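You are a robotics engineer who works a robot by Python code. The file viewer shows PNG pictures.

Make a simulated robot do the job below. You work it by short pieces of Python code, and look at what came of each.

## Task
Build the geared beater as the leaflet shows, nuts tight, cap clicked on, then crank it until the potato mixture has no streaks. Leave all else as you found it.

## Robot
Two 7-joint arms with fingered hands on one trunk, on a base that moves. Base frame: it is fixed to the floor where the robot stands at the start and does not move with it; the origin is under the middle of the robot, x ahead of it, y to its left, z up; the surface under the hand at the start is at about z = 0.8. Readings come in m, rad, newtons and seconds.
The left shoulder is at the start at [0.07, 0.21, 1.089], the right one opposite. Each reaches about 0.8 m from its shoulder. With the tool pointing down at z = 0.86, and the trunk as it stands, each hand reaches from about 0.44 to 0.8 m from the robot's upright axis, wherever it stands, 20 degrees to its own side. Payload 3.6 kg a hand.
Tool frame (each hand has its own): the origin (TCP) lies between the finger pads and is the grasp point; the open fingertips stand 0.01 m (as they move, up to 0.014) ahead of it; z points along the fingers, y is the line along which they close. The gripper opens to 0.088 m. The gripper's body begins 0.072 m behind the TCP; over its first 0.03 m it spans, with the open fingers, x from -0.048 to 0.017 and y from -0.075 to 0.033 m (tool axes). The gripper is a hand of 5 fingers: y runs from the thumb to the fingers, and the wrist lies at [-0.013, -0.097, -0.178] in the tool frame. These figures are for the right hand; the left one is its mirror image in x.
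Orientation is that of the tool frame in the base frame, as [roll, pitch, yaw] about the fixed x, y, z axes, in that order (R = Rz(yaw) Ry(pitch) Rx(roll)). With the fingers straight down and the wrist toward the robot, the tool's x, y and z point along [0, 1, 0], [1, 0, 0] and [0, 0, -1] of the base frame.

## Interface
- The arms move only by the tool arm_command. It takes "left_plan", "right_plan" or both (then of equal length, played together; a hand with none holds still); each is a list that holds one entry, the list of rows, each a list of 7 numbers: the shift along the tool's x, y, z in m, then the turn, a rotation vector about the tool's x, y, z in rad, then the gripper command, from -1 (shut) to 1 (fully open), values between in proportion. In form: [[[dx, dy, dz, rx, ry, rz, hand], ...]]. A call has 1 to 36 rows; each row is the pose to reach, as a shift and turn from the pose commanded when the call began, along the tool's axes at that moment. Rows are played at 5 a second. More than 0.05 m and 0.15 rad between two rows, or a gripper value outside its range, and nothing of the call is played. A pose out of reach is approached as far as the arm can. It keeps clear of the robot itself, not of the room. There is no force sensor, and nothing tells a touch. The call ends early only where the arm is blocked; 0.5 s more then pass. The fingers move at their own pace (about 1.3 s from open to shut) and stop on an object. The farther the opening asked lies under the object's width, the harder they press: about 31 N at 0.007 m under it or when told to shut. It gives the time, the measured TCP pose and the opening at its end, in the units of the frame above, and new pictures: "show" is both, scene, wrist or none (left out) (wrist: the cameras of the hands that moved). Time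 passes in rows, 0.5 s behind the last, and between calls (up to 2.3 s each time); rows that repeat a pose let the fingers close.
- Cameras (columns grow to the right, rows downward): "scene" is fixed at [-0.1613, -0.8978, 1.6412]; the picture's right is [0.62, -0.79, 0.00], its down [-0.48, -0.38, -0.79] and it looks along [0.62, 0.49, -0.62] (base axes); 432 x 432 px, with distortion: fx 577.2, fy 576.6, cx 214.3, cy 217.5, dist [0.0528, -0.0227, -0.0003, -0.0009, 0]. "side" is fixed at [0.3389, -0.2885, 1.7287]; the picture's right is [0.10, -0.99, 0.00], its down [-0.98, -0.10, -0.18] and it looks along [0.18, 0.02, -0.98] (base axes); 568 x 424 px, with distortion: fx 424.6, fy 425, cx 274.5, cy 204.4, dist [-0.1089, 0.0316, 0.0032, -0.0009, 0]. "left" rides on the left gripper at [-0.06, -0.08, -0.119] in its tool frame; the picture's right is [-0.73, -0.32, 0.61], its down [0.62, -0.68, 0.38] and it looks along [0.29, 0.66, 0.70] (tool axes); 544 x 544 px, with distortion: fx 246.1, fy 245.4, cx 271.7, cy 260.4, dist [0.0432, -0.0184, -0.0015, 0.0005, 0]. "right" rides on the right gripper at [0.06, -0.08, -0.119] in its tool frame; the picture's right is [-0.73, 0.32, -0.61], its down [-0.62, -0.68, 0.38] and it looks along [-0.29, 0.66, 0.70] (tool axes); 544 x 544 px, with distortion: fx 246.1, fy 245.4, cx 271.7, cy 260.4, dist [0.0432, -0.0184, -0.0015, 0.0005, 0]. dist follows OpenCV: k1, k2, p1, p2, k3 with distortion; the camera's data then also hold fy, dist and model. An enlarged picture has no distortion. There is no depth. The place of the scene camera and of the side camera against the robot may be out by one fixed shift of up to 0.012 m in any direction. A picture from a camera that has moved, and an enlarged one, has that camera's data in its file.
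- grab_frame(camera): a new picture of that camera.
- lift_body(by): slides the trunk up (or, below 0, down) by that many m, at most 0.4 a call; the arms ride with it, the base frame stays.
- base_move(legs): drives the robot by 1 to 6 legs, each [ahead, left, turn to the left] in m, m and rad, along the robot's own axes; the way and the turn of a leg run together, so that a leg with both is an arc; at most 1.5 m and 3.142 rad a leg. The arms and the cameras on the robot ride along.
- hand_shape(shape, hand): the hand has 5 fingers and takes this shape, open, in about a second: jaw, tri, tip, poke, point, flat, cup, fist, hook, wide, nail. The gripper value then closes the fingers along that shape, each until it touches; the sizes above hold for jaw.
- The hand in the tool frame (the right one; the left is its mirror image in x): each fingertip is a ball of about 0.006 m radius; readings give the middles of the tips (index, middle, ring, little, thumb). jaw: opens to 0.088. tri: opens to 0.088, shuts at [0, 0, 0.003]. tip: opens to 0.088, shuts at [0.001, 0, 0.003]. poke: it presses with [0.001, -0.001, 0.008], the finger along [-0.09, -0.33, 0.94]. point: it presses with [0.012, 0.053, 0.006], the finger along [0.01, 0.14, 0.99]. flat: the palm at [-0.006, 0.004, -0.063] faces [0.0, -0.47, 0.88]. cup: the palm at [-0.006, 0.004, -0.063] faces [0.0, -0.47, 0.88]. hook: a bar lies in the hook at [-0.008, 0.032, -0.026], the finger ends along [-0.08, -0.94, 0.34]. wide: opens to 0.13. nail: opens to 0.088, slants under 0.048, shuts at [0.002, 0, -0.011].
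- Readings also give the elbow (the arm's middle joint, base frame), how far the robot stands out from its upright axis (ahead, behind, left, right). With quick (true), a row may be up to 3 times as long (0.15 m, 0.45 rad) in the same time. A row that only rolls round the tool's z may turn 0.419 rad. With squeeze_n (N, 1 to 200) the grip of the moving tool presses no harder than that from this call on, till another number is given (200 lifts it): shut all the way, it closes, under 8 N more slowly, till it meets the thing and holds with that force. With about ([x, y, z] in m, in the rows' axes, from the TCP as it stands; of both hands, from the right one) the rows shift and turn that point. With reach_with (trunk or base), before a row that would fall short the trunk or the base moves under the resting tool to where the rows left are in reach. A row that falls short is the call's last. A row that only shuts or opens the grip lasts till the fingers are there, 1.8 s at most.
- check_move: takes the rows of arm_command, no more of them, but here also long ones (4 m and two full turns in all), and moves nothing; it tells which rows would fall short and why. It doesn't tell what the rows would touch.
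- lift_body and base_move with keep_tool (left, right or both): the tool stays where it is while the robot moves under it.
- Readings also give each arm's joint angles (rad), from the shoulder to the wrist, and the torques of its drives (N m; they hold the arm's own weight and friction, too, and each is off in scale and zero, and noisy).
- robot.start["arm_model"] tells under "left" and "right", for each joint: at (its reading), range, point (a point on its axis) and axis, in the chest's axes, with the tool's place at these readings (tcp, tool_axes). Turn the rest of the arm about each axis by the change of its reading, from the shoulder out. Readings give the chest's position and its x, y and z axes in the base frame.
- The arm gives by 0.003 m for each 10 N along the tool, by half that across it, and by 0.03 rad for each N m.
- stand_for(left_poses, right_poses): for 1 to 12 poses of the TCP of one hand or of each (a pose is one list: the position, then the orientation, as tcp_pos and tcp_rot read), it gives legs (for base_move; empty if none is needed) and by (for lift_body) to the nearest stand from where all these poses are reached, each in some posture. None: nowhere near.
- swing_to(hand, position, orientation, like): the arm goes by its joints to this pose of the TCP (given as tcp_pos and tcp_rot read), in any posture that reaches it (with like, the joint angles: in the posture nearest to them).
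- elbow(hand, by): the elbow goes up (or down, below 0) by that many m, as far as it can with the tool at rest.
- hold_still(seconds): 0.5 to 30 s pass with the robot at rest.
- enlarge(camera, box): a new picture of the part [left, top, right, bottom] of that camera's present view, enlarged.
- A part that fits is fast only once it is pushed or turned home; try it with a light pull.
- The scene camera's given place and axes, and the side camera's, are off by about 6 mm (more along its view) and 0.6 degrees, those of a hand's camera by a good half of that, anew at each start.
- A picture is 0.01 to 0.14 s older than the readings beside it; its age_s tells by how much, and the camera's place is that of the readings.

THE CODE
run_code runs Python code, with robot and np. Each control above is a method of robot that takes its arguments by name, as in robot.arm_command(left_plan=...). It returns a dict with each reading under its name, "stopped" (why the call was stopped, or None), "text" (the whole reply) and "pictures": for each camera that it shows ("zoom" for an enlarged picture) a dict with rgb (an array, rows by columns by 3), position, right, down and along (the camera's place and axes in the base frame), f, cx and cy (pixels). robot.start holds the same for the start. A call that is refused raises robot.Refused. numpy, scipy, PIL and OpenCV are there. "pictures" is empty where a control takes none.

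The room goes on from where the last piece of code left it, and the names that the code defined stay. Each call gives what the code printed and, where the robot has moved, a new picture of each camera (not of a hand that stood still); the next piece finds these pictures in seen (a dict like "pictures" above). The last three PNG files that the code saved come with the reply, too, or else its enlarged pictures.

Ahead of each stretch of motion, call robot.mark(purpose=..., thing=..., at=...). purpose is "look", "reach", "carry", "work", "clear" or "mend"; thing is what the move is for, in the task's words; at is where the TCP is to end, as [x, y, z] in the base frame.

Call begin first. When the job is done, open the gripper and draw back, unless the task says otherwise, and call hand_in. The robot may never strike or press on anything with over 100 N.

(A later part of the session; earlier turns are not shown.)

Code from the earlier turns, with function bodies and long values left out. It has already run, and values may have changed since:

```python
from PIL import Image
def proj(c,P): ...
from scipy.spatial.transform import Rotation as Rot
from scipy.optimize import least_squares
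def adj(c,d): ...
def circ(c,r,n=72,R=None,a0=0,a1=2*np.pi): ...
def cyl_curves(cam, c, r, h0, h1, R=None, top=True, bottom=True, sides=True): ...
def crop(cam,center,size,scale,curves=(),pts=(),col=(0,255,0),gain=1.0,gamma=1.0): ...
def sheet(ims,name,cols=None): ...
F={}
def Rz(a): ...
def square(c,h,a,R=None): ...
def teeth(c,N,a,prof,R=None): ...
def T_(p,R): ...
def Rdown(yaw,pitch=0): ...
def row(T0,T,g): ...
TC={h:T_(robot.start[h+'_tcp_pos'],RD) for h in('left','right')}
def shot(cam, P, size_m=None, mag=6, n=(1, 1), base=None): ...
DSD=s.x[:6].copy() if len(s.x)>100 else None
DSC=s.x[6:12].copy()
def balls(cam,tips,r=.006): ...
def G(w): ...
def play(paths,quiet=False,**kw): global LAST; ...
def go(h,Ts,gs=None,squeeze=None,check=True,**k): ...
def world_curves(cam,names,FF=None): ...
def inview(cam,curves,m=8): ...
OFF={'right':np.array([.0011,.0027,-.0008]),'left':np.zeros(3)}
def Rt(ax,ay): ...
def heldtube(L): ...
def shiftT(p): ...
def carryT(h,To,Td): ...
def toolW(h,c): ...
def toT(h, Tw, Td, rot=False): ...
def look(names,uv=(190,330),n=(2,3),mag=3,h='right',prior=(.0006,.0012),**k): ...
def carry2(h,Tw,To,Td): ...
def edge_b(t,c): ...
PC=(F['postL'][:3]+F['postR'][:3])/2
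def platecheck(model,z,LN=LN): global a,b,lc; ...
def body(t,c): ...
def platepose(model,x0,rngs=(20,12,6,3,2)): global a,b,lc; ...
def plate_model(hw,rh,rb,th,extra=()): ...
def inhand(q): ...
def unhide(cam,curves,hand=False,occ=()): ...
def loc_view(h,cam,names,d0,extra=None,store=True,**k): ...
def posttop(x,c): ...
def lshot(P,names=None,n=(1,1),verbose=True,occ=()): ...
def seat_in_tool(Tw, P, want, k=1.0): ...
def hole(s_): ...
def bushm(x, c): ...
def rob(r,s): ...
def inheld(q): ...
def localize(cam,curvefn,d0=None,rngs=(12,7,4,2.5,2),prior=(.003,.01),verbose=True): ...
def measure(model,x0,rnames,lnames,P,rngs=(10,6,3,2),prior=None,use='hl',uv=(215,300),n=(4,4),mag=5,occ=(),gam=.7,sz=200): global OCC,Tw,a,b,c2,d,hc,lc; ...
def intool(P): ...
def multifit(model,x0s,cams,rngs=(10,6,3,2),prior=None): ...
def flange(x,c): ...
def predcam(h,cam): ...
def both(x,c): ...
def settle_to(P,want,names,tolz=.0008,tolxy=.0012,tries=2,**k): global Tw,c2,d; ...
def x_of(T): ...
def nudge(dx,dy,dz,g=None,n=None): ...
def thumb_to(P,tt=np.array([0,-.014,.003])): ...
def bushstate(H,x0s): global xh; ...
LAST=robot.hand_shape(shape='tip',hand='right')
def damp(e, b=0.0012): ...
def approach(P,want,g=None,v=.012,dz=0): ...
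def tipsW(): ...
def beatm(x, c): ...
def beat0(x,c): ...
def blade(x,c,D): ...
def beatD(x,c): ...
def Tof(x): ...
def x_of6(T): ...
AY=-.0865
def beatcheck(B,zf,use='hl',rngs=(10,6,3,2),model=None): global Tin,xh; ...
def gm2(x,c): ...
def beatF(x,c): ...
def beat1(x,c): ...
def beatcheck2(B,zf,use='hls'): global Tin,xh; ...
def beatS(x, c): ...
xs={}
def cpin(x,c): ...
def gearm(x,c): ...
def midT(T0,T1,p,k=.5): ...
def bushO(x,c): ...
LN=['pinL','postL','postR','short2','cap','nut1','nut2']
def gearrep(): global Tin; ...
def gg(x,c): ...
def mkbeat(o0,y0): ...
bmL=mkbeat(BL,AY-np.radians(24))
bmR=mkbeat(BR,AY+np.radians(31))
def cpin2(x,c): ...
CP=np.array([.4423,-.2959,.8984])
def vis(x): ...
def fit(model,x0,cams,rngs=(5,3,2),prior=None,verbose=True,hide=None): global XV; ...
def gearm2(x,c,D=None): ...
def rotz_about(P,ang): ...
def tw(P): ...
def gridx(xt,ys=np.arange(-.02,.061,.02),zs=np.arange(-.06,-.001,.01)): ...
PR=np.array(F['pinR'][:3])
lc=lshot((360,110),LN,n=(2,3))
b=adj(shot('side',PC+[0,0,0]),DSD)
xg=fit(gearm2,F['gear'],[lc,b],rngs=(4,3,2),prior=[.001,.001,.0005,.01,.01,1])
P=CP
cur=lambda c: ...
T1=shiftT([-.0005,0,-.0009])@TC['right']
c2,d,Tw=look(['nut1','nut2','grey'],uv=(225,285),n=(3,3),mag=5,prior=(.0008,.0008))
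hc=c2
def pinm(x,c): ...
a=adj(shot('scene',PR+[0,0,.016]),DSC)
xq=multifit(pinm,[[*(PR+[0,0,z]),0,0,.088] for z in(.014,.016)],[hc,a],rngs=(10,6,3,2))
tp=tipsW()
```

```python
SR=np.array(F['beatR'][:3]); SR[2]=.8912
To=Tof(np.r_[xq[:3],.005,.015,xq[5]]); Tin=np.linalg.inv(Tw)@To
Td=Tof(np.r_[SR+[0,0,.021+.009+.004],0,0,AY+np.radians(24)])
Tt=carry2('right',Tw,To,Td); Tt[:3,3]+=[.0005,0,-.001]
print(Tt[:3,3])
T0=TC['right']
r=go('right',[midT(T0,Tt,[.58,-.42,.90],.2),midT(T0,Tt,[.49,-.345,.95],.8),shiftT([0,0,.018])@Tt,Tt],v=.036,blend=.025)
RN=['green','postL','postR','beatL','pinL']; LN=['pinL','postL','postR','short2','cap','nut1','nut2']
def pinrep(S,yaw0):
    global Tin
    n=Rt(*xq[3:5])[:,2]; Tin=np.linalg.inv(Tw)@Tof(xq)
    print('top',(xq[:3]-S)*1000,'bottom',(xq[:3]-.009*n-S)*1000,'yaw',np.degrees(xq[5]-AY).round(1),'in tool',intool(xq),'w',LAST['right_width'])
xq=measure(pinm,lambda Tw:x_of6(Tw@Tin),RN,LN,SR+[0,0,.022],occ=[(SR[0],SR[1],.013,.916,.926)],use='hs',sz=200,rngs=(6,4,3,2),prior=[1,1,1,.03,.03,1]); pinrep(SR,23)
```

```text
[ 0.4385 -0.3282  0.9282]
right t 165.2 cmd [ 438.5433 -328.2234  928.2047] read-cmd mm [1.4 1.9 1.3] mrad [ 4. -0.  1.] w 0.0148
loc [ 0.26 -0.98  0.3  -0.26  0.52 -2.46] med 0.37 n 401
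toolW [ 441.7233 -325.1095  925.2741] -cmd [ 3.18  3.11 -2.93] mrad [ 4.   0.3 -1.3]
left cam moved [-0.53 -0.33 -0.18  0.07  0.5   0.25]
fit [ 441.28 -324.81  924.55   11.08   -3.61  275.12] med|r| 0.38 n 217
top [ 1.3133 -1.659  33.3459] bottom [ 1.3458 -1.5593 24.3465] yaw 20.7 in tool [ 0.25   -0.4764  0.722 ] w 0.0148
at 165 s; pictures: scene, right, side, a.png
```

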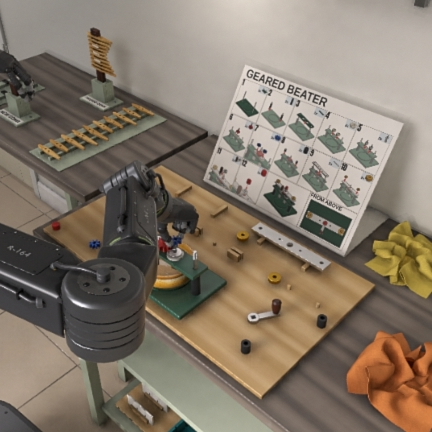

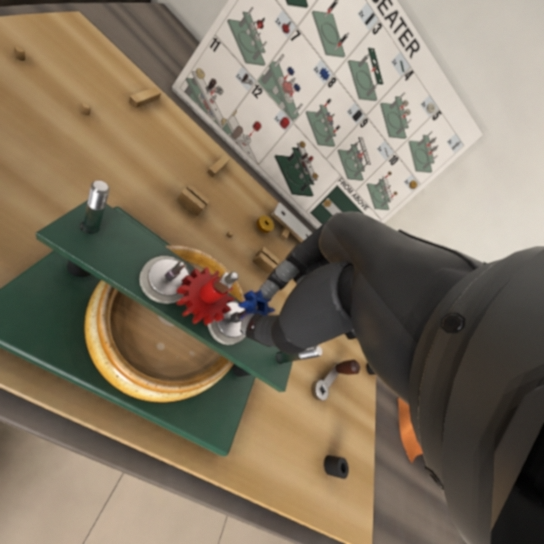

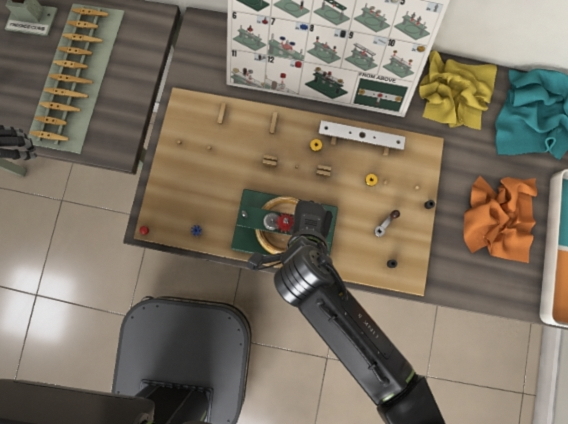

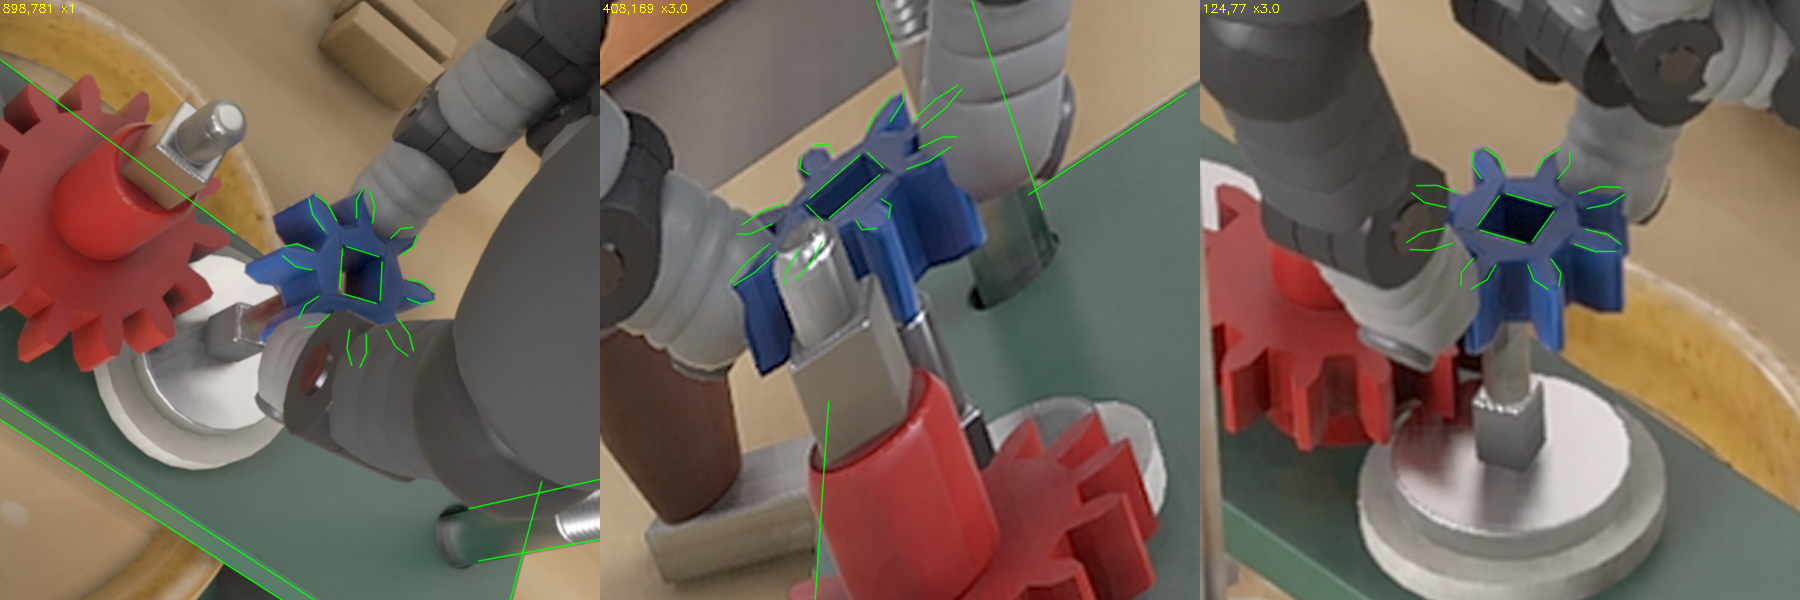

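```python
def beatLow(x,c):
    o=x[:3]; out=[circ(o,.0129)]+cyl_curves(c,o,.0025,.011,.015,top=False,bottom=False); return out
xb=fit(beatLow,SR,[hc,a],rngs=(4,3,2),prior=[1,1,.0003]); print((xb-SR)*1000)
SR=np.r_[xb[:2],.8912]
def pincorr(S,hb,yaw,k=.0007):
    To=Tof(np.r_[xq[:3],xq[3:5]*.6,xq[5]]); Td=Tof(np.r_[S+[0,0,hb+.009],0,0,AY+np.radians(yaw)])
    Tt=carry2('right',Tw,To,Td); dlt=Tt[:3,3]-TC['right'][:3,3]; print('dlt',dlt*1000)
    Tt[:2,3]=TC['right'][:2,3]+np.sign(dlt[:2])*np.maximum(abs(dlt[:2])*.55,abs(dlt[:2])-k)
    return Tt
Tt=pincorr(SR,.0222,24)
r=go('right',[Tt],v=.003,w=.04)
xq=measure(pinm,lambda Tw:x_of6(Tw@Tin),RN,LN,SR+[0,0,.022],occ=[(SR[0],SR[1],.013,.914,.924)],use='hs',sz=200,rngs=(5,3,2),prior=[1,1,1,.03,.03,1]); pinrep(SR,23)
```

```text
fit [ 439.74 -323.58  891.48] med|r| 0.29 n 178
[-0.2338 -0.4209  0.2847]
dlt [-1.5296  1.2687 -2.1449]
right t 166.0 cmd [ 437.702  -327.5257  926.0598] read-cmd mm [ 1.1 -0.1  1.7] mrad [1. 2. 2.] w 0.0148
loc [-0.13  0.5  -0.51  0.83  0.67 -1.66] med 0.41 n 410
toolW [ 440.2813 -324.7301  922.681 ] -cmd [ 2.58  2.8  -3.38] mrad [2.  2.3 0.2]
left cam moved [-0.77 -0.34 -0.03 -0.    0.31  0.23]
fit [ 439.8  -324.44  921.94    2.4     0.43  332.92] med|r| 0.43 n 215
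top [ 0.0655 -0.8689 30.7399] bottom [ 0.0617 -0.8472 21.7399] yaw 24.0 in tool [ 0.2719 -0.4977  0.7338] w 0.0148
at 166 s; pictures: scene, right, side, a.png
```

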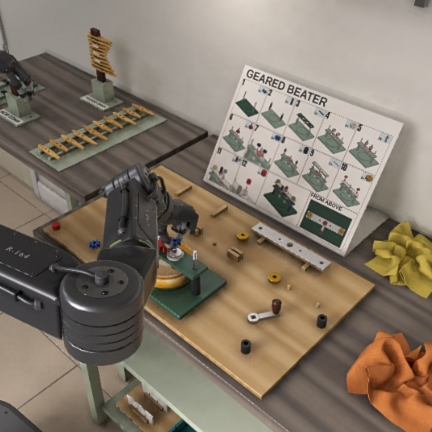

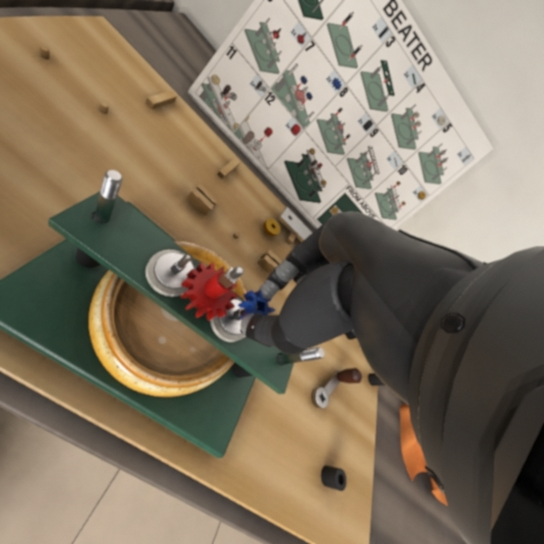

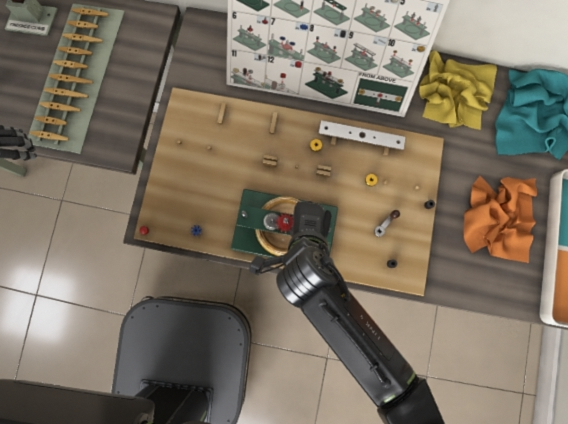

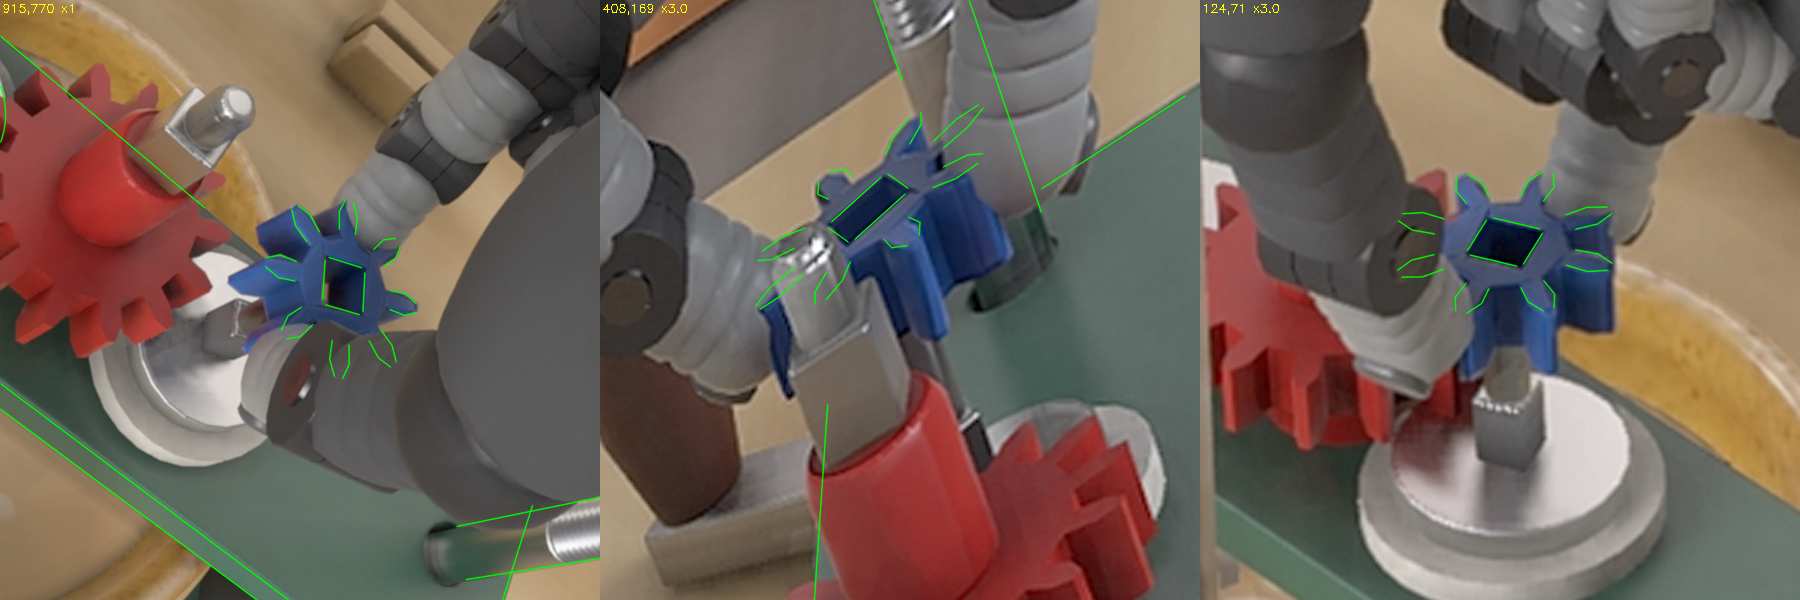

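```python
T0=TC['right'].copy()
p=[(shiftT(v_)@T0,-1.) for v_ in([0,.0006,-.0003],[0,.0008,-.0015],[0,.0008,-.004],[0,.0008,-.007],[0,.0008,-.0095],[0,.0008,-.0103])]
r=play({'right':p})
xq=measure(pinm,lambda Tw:x_of6(Tw@Tin),RN,LN,SR+[0,0,.014],occ=[(SR[0],SR[1],.013,.903,.913)],use='hs',sz=200,rngs=(5,3,2),prior=[1,1,1,.03,.03,1]); pinrep(SR,23)
```

```text
right t 167.4 cmd [ 437.702  -326.7257  915.7598] read-cmd mm [-0.5  1.5  2.5] mrad [1. 2. 4.] w 0.0148
loc [ 1.27  0.16 -0.27  0.77  0.3  -0.7 ] med 0.44 n 459
toolW [ 440.192  -322.6052  913.4567] -cmd [ 2.49  4.12 -2.3 ] mrad [1.9 1.9 3.2]
left cam moved [-0.66 -0.27 -0.08  0.07  0.31  0.32]
fit [ 439.71 -322.59  912.99    2.54   10.99  365.23] med|r| 0.37 n 217
top [-0.0299  0.9864 21.7873] bottom [-0.1288  1.0092 12.7878] yaw 25.9 in tool [ 0.0023 -0.4912  0.4635] w 0.0148
at 167 s; pictures: scene, right, side, a.png
```

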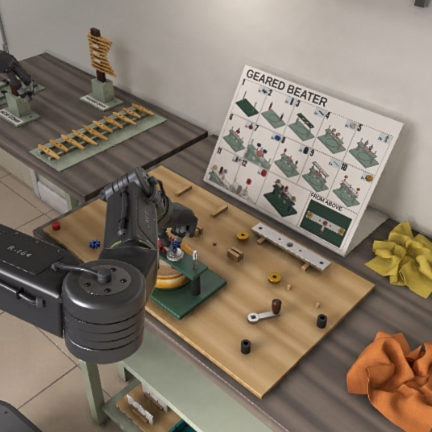

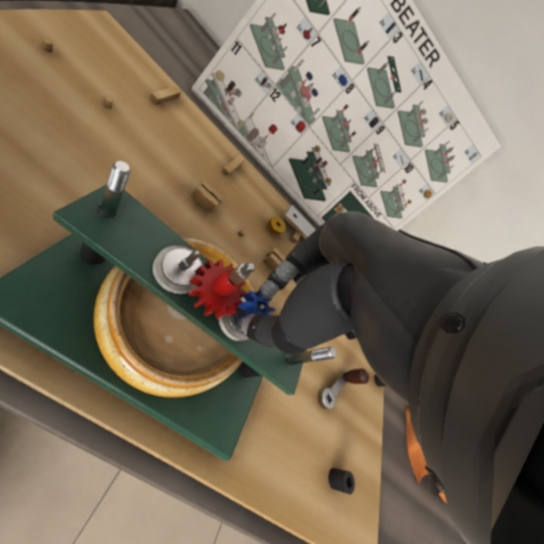

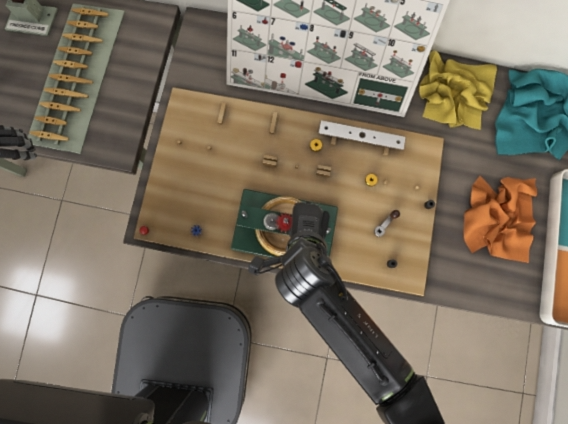

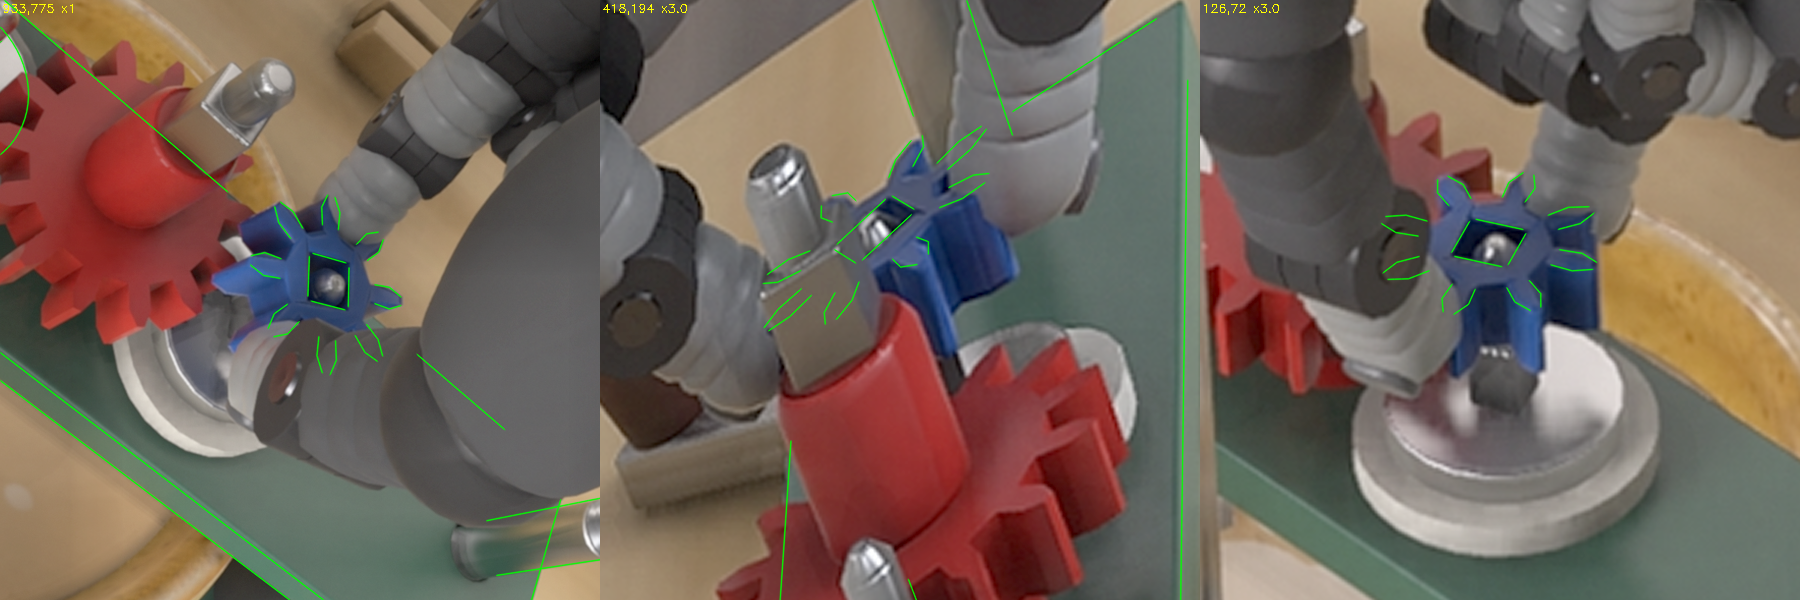

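```python
off=Tw[:3,3]-TC['right'][:3,3]
Tt=shiftT([0,-.0004,-.0021])@rotz_about(xq[:3]-off,np.radians(-1.5))@TC['right']
r=go('right',Tt,v=.003,w=.04)
xq=measure(pinm,lambda Tw:x_of6(Tw@Tin),RN,LN,SR+[0,0,.014],occ=[(SR[0],SR[1],.013,.901,.911)],use='hs',sz=200,rngs=(5,3,2),prior=[1,1,1,.03,.03,1]); pinrep(SR,23)
```

```text
right t 168.0 cmd [ 437.7015 -327.1384  913.6598] read-cmd mm [0.1 2.8 2.1] mrad [2. 1. 6.] w 0.0148
loc [ 0.15 -0.87 -0.26  0.97  1.14 -1.81] med 0.47 n 438
toolW [ 439.4919 -322.7976  910.8806] -cmd [ 1.79  4.34 -2.78] mrad [3.1 1.7 4.2]
left cam moved [-0.65 -0.23  0.01  0.13  0.28  0.36]
fit [ 439.02 -322.77  910.36    4.77   14.93  342.05] med|r| 0.38 n 218
top [-0.7182  0.8055 19.1591] bottom [-0.8525  0.8484 10.1602] yaw 24.6 in tool [ 0.0019 -0.4807  0.5155] w 0.0148
at 168 s; pictures: scene, side, a.png
```

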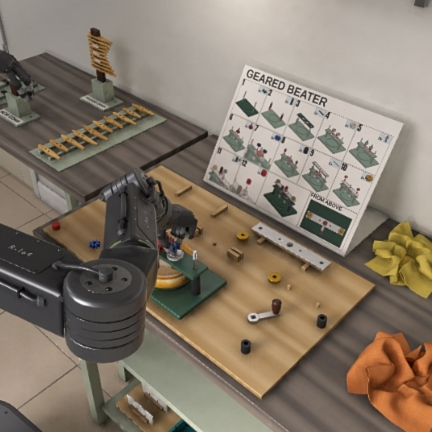

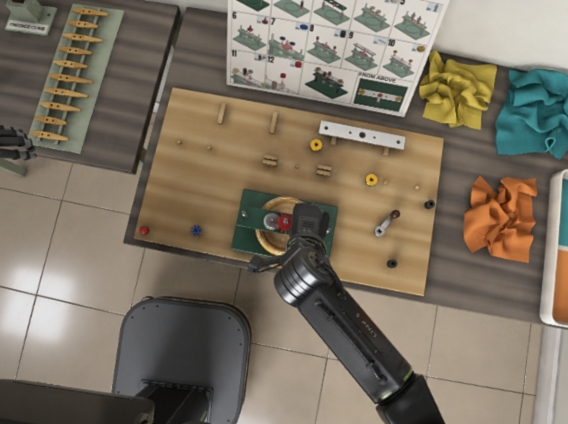

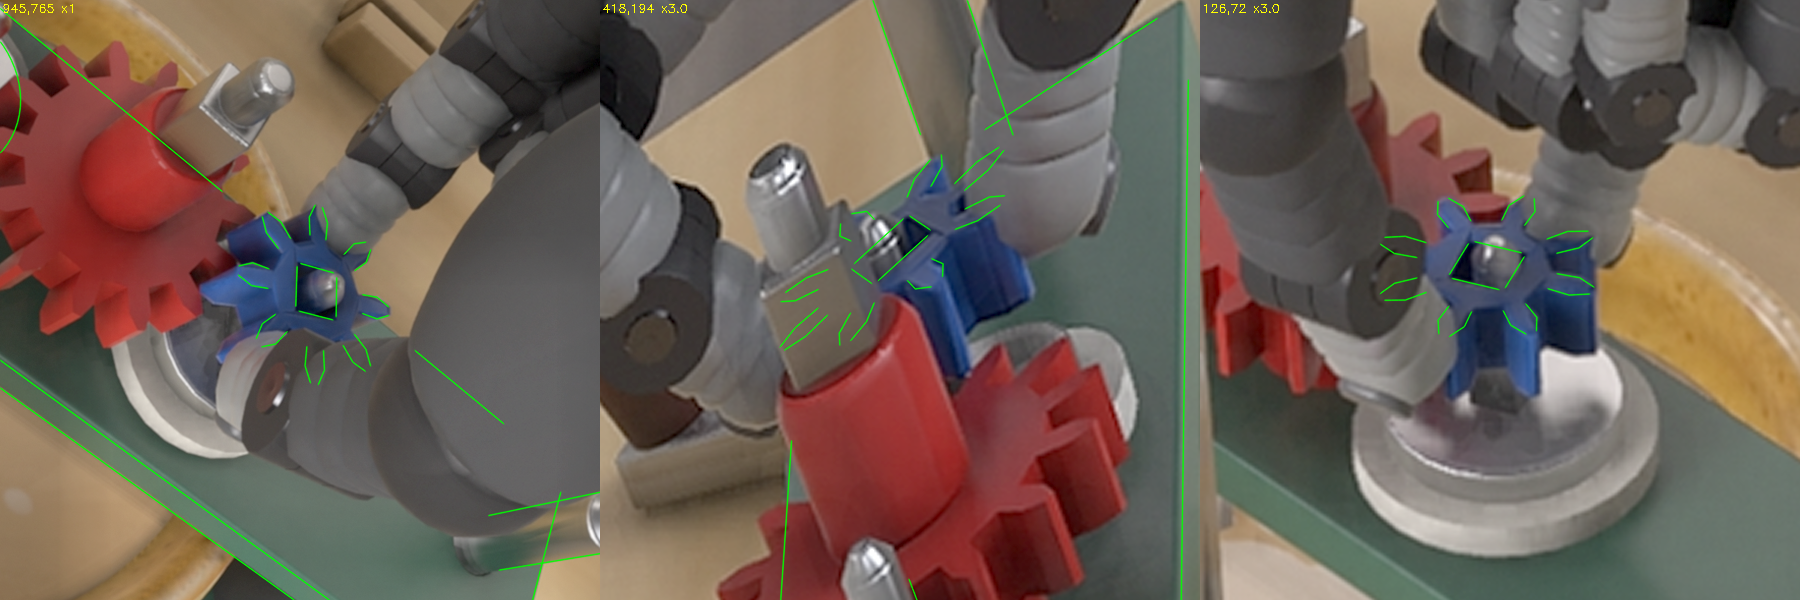

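```python
def flarc(x,c):
    cu=circ(x[:3],.0129,120); 
    return unhide(c,[cu],occ=[(xq[0],xq[1],.0135,.9,.912),(CP[0],CP[1],.02,.892,.902),(SR[0]-.016,SR[1]+.001,.009,.9,.93),(SR[0]+.016,SR[1]-.001,.009,.9,.93)])
cs={id(c):[cu-SR for cu in flarc(SR,c)] for c in (hc,a,lc)}
print([sum(len(k) for k in v) for v in cs.values()])
m=lambda x,c:[cu+x[:3] for cu in cs[id(c)]]
xb=fit(m,SR,[hc,a],rngs=(3,2),prior=[1,1,.0002]); print((xb-SR)*1000)
pinc=lambda c,o:[circ(o+[0,0,.0185],.0025),circ(o+[0,0,.0208],.001)]
P=SR+[0,0,.012]
sheet([crop(c,P,s_,600/s_,m(xb,c)+pinc(c,xb),gamma=.7) for c,s_ in((hc,300),(lc,150),(a,150))],'a.png')
```

```text
[8, 52, 0]
fit [ 440.21 -322.83  891.34] med|r| 0.42 n 60
[0.475  0.7426 0.1402]
at 168 s; pictures: a.png
```

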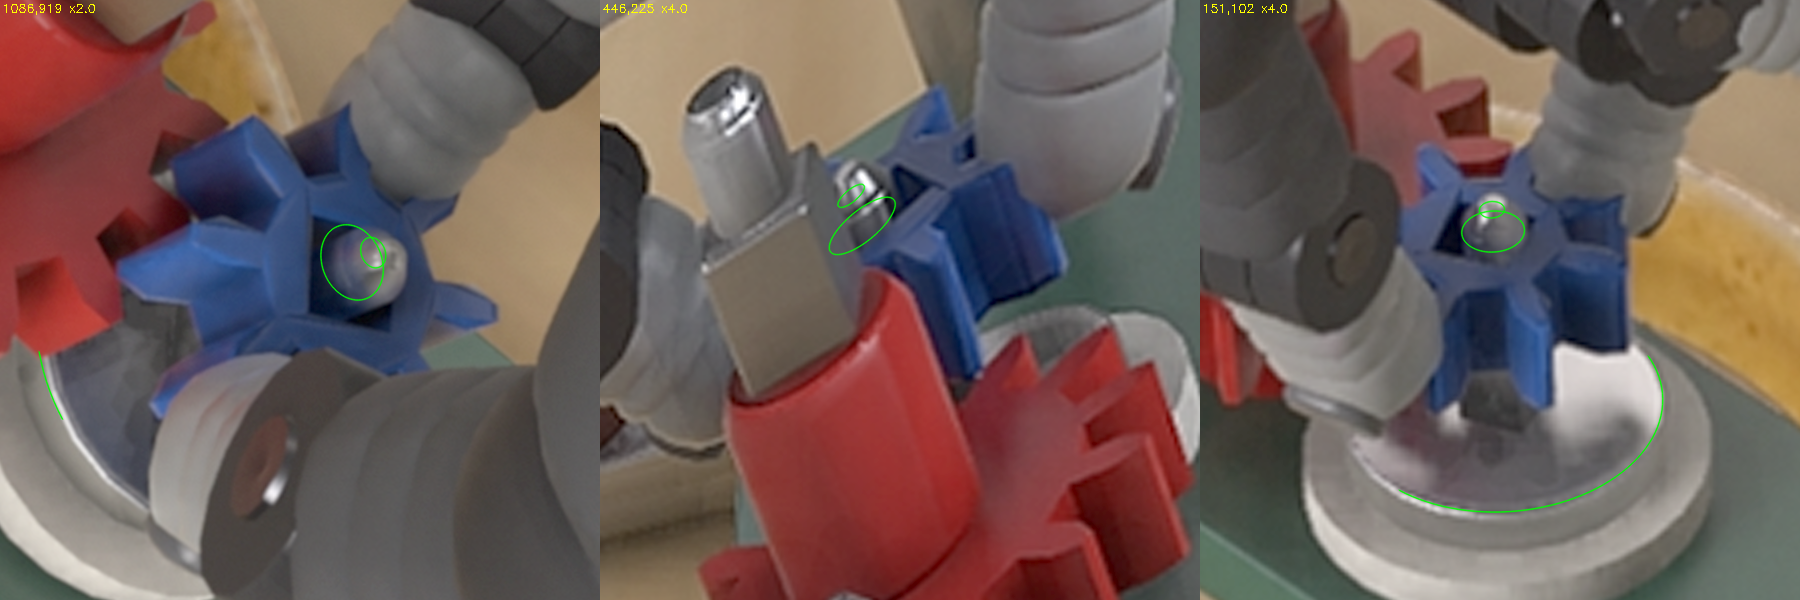

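```python
obs=[(hc,(1086+389/2,919+258/2)),(lc,(446+255/4,225+168/4)),(a,(151+291/4,102+204/4))]
def tri2(obs):
    s=least_squares(lambda P:np.concatenate([(proj(c,P)-np.array(uv))*np.linalg.norm(c['position']-P)/c['f'] for c,uv in obs])*1000,SR+[0,0,.02],x_scale=1e-3)
    return s.x,s.fun
P,res=tri2(obs); print((P-SR)*1000,res,(P-xq[:3])*1000)
Image.fromarray(np.zeros((8,8,3),np.uint8)).save('a.png')
```

```text
[-0.2336  0.1902 22.238 ] [-0.0679  0.1515 -0.1662 -0.012  -0.08    0.0251] [ 0.4846 -0.6153  3.0789]
at 168 s; pictures: a.png
```

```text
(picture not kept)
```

```python
SR=np.r_[P[:2],.8912]
T0=TC['right'].copy()
p=[(shiftT(v_)@T0,-1.) for v_ in([.0003,-.0004,0],[.0003,-.0004,-.0006],[.0003,-.0004,-.0018],[.0003,-.0004,-.0032])]
r=play({'right':p})
xq=measure(pinm,lambda Tw:x_of6(Tw@Tin),RN,LN,SR+[0,0,.012],occ=[(SR[0],SR[1],.013,.898,.908)],use='hs',sz=200,rngs=(5,3,2),prior=[1,1,1,.03,.03,1]); pinrep(SR,23)
```

```text
right t 169.1 cmd [ 438.0015 -327.5384  910.4598] read-cmd mm [-0.8  1.3  0.8] mrad [3. 4. 2.] w 0.0148
loc [ 1.06  0.47  0.55 -0.48 -0.01  0.19] med 0.49 n 439
toolW [ 440.079  -323.3698  907.3819] -cmd [ 2.08  4.17 -3.08] mrad [2.9 4.5 2.2]
left cam moved [-0.65 -0.19  0.    0.08  0.31  0.33]
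fit [ 439.46 -323.2   907.18    1.34   23.3   340.13] med|r| 0.48 n 206
top [-0.0465  0.1904 15.9759] bottom [-0.2562  0.2025  6.9783] yaw 24.4 in tool [ 0.138  -0.6337  0.1994] w 0.0148
at 169 s; pictures: scene, right, side, a.png
```

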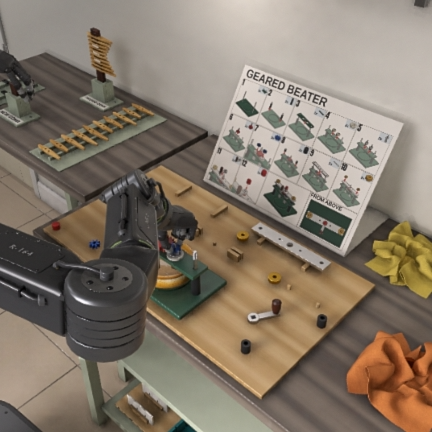

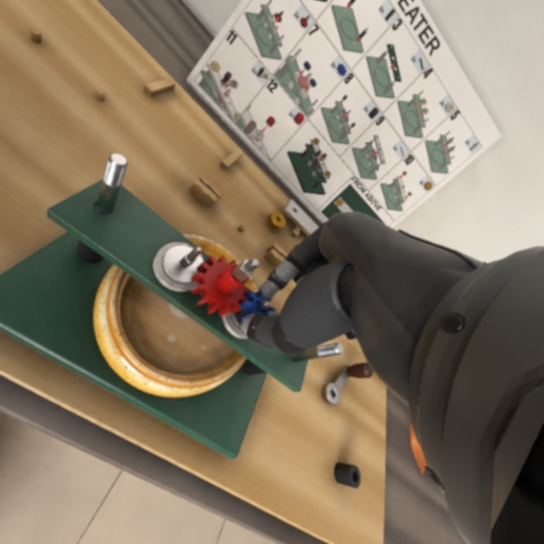

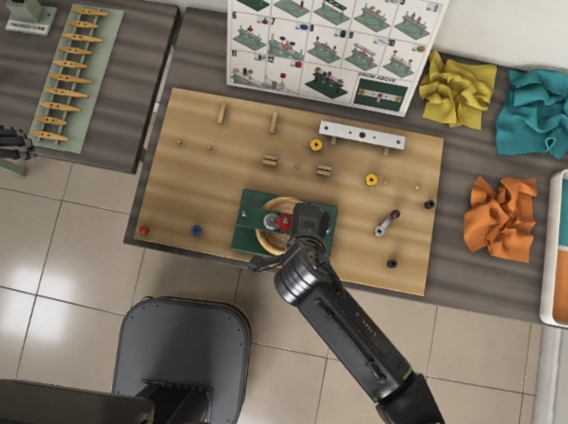

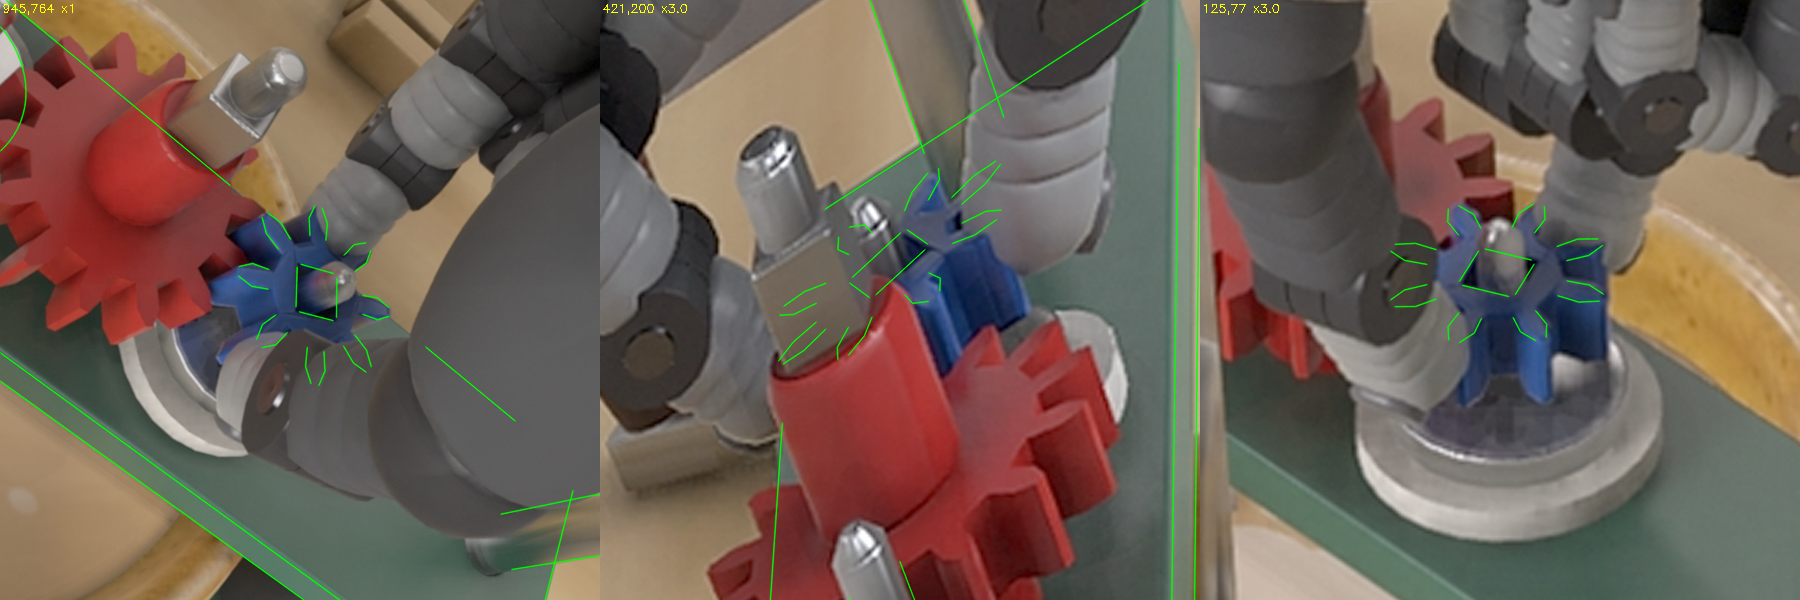

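```python
r=nudge(0,0,-.0062,n=4)
xq=measure(pinm,lambda Tw:x_of6(Tw@Tin),RN,LN,SR+[0,0,.008],occ=[(SR[0],SR[1],.013,.892,.902)],use='hs',sz=200,rngs=(5,3,2),prior=[1,1,1,.03,.03,1]); pinrep(SR,23)
```

```text
right t 170.2 cmd [ 438.0015 -327.5384  904.2598] read-cmd mm [0.2 2.3 2.4] mrad [3. 2. 2.] w 0.0148
loc [ 0.46 -0.46 -0.21 -0.    0.36 -0.46] med 0.44 n 455
toolW [ 440.3863 -323.2998  901.9653] -cmd [ 2.38  4.24 -2.29] mrad [3.2 2.8 1.6]
left cam moved [-0.63 -0.19  0.1   0.21  0.3   0.34]
fit [ 439.82 -323.24  901.65   -6.11   17.41  333.73] med|r| 0.49 n 207
top [ 0.3172  0.1446 10.4515] bottom [0.1606 0.0897 1.453 ] yaw 24.1 in tool [ 0.0257 -0.5721  0.3073] w 0.0148
at 170 s; pictures: scene, right, side, a.png
```

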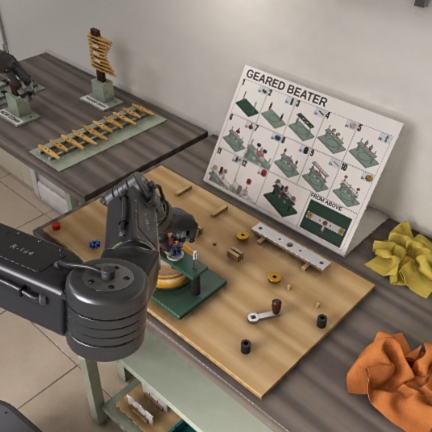

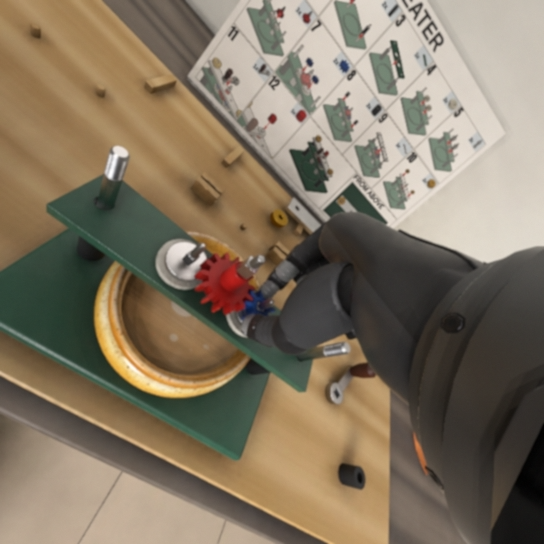

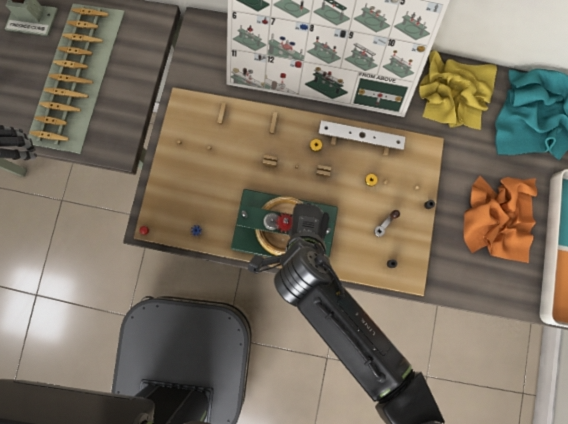

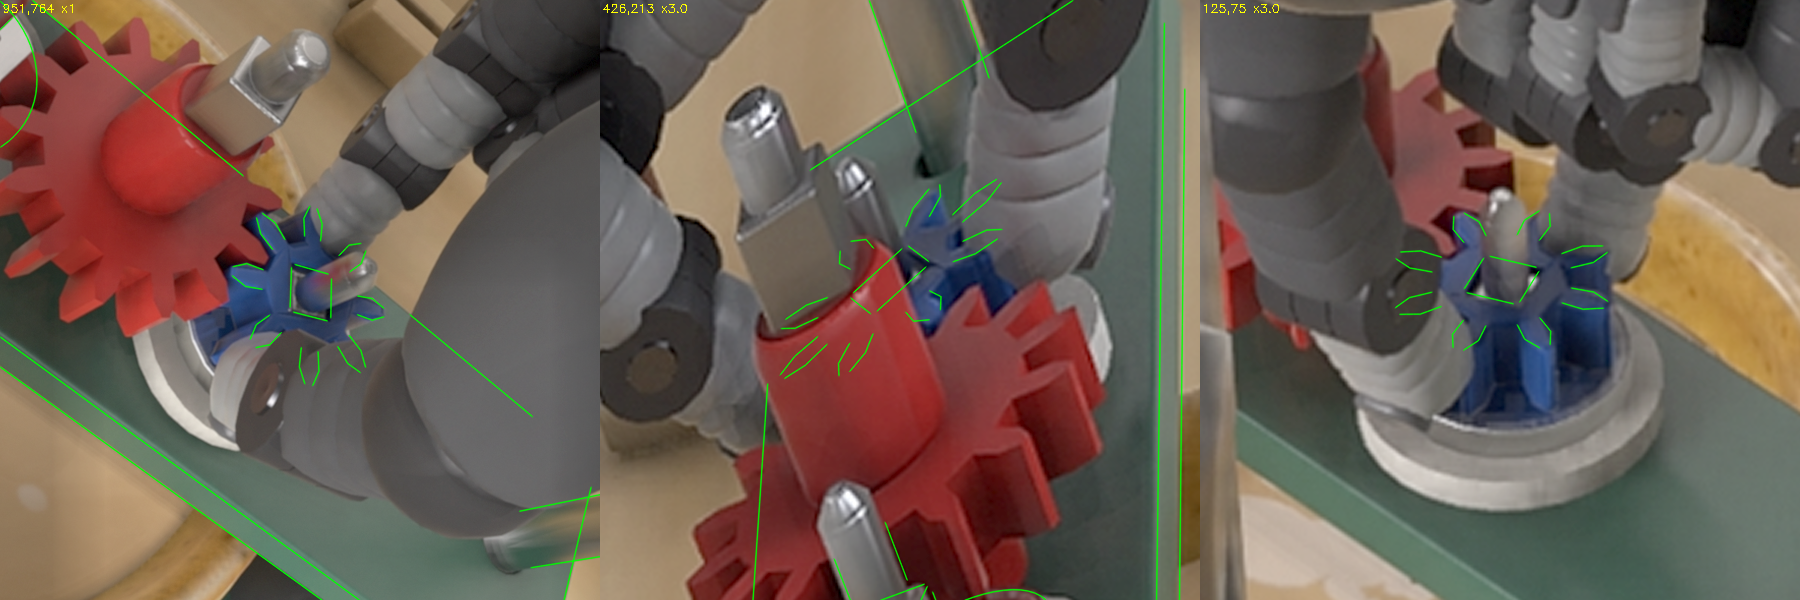

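```python
PL=np.array(F['pinL'][:3]); SL=np.r_[F['beatL'][:2],.8912]
def rolled(c,yaw,roll,dy=0,dx=0):
    R=Rz(np.radians(yaw))@Rot.from_rotvec([-np.radians(roll),0,0]).as_matrix()@Rdown(0,0)
    return T_(np.array(c)-R@[dx,dy,0]-OFF['right'],R)
for roll in(20,15):
  for c_,y in((PL,-.9),(SL+[0,0,.009],-2)):
    T=rolled(c_,y,roll)
    print(roll,robot.check_move(right_plan=[[row(TC['right'],shiftT([0,0,.05])@TC['right'],0),row(TC['right'],shiftT([0,0,.06])@T,0),row(TC['right'],T,0)]])['text'][:400])
print(robot.start['arm_model']['right'])
Image.fromarray(np.zeros((8,8,3),np.uint8)).save('a.png')
```

```text
20 every row is in reach
right fingertips at the last pose, as now bent (base frame): [[0.427, -0.11, 0.817], [0.412, -0.098, 0.868], [0.411, -0.11, 0.879], [0.409, -0.117, 0.887], [0.401, -0.109, 0.817]]
20 every row is in reach
right fingertips at the last pose, as now bent (base frame): [[0.454, -0.273, 0.902], [0.44, -0.262, 0.953], [0.438, -0.273, 0.964], [0.436, -0.28, 0.972], [0.428, -0.272, 0.902]]
15 every row is in reach
right fingertips at the last pose, as now bent (base frame): [[0.427, -0.11, 0.817], [0.412, -0.103, 0.869], [0.411, -0.115, 0.878], [0.409, -0.123, 0.886], [0.401, -0.109, 0.817]]
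15 every row is in reach
right fingertips at the last pose, as now bent (base frame): [[0.454, -0.273, 0.902], [0.44, -0.266, 0.954], [0.438, -0.278, 0.963], [0.436, -0.286, 0.971], [0.428, -0.272, 0.902]]
{'at': [0.94841, 2.29406, -0.83287, 2.09963, 2.06856, -0.9231, -0.05742], 'range': [[-1.15192, 2.96706], [-0.40143, 2.56563], [-2.56563, 2.56563], [0.03491, 2.51327], [-2.86234, 2.86234], [-1.41372, 1.41372], [-3.00197, 3.00197]], 'point': [[0.0681, -0.1408, 0.0005], [0.0681, -0.2087, 0.0006], [0.0185, -0.2777, 0.0361], [-0.0726, -0.4528, 0.1255], [0.0193, -0.4829, 0.1385], [0.2172, -0.4918, 0.1385], [0.2504, -0.4917, 0.0947]], 'axis': [[0.0, -1.0, 0.0014], [-0.5816, -0.0012, -0.8135], [-0.5384, -0.7491, 0.386], [0.0201, 0.4466, 0.8945], [0.999, -0.0446, -0.0001], [-0.0446, -0.9984, -0.0344], [0.6039, 0.0005, -0.7971]], 'slides': [False, False, False, False, False, False, False], 'tcp': [0.3145, -0.4791, -0.0391], 'tool_axes': [[-0.0012, 1.0, -0.0003], [1.0, 0.0012, 0.0026], [0.0026, -0.0002, -1.0]]}
at 170 s; pictures: scene, side, a.png
```

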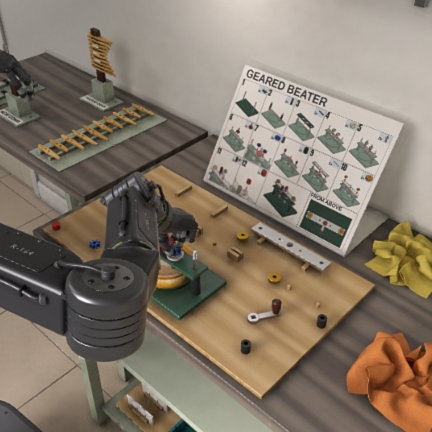

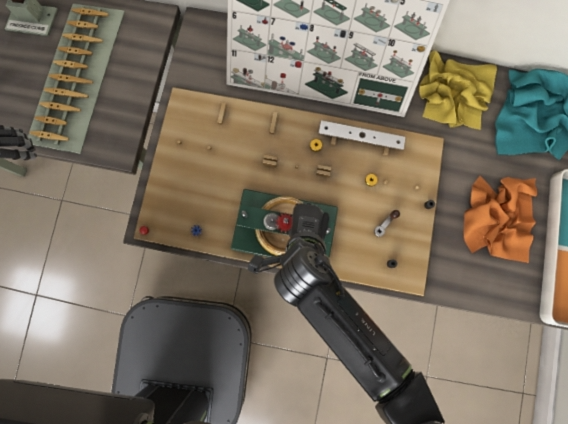

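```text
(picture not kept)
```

```python
T0=shiftT([0,0,-.0008])@TC['right']
robot.mark(purpose='clear',thing='blue pinion (right)',at=list(T0[:3,3]+[0,0,.05]))
r=play({'right':[(T0,-1.),(T0,G(.029))]})
Th=rolled(PL+[0,0,.016],-.9,20,dy=-.001,dx=.001)
robot.mark(purpose='reach',thing='blue pinion (left)',at=list(Th[:3,3]))
up=shiftT([0,0,.062])@T0
r=go('right',[up,midT(T0,Th,[.425,-.17,.965],.7),shiftT([0,0,.06])@Th,Th],[G(.03)]*4,blend=.025)
OCC=[]
c2,d,Tw=look(['pinL','postL','green'],uv=(280,390),n=(3,3),mag=4,prior=(.0008,.0008))
def wtool(P): 
    # offset of P from the tips' middle in world axes (mm)
    tp=tipsW(); return (np.array(P[:3])-tp.mean(0))*1000,tp*1000
print('in tool',intool(PL),wtool(PL)); tp=tipsW()
lg=lshot(PL,None)
sheet([crop(c2,PL,300,2,world_curves(c2,['pinL'])+balls(c2,tp),gamma=.7),crop(lg,PL,300,2,world_curves(lg,['pinL'])+balls(lg,tp),gamma=.7)],'b.png')
```

```text
right t 172.0 cmd [ 438.0015 -327.5384  903.4598] read-cmd mm [-0.5  2.8  1.8] mrad [3. 2. 2.] w 0.0294
right t 174.8 cmd [ 415.8628 -111.7369  833.7307] read-cmd mm [-2.   2.2  5.4] mrad [ 2.  1. -1.] w 0.0294
loc [-0.9   0.65 -0.8  -0.3   0.09  0.04] med 0.54 n 152
toolW [ 414.7919 -106.4771  833.8186] -cmd [-1.07  5.26  0.09] mrad [ 1.8  0.6 -1.3]
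in tool [ 6.6517  1.5944 17.723 ] (array([  2.0041,   1.1626, -16.0922]), array([[ 435.0705, -107.8083,  831.0787],
       [ 393.6768, -107.0801,  830.8832]]))
at 175 s; pictures: scene, right, side, b.png
```

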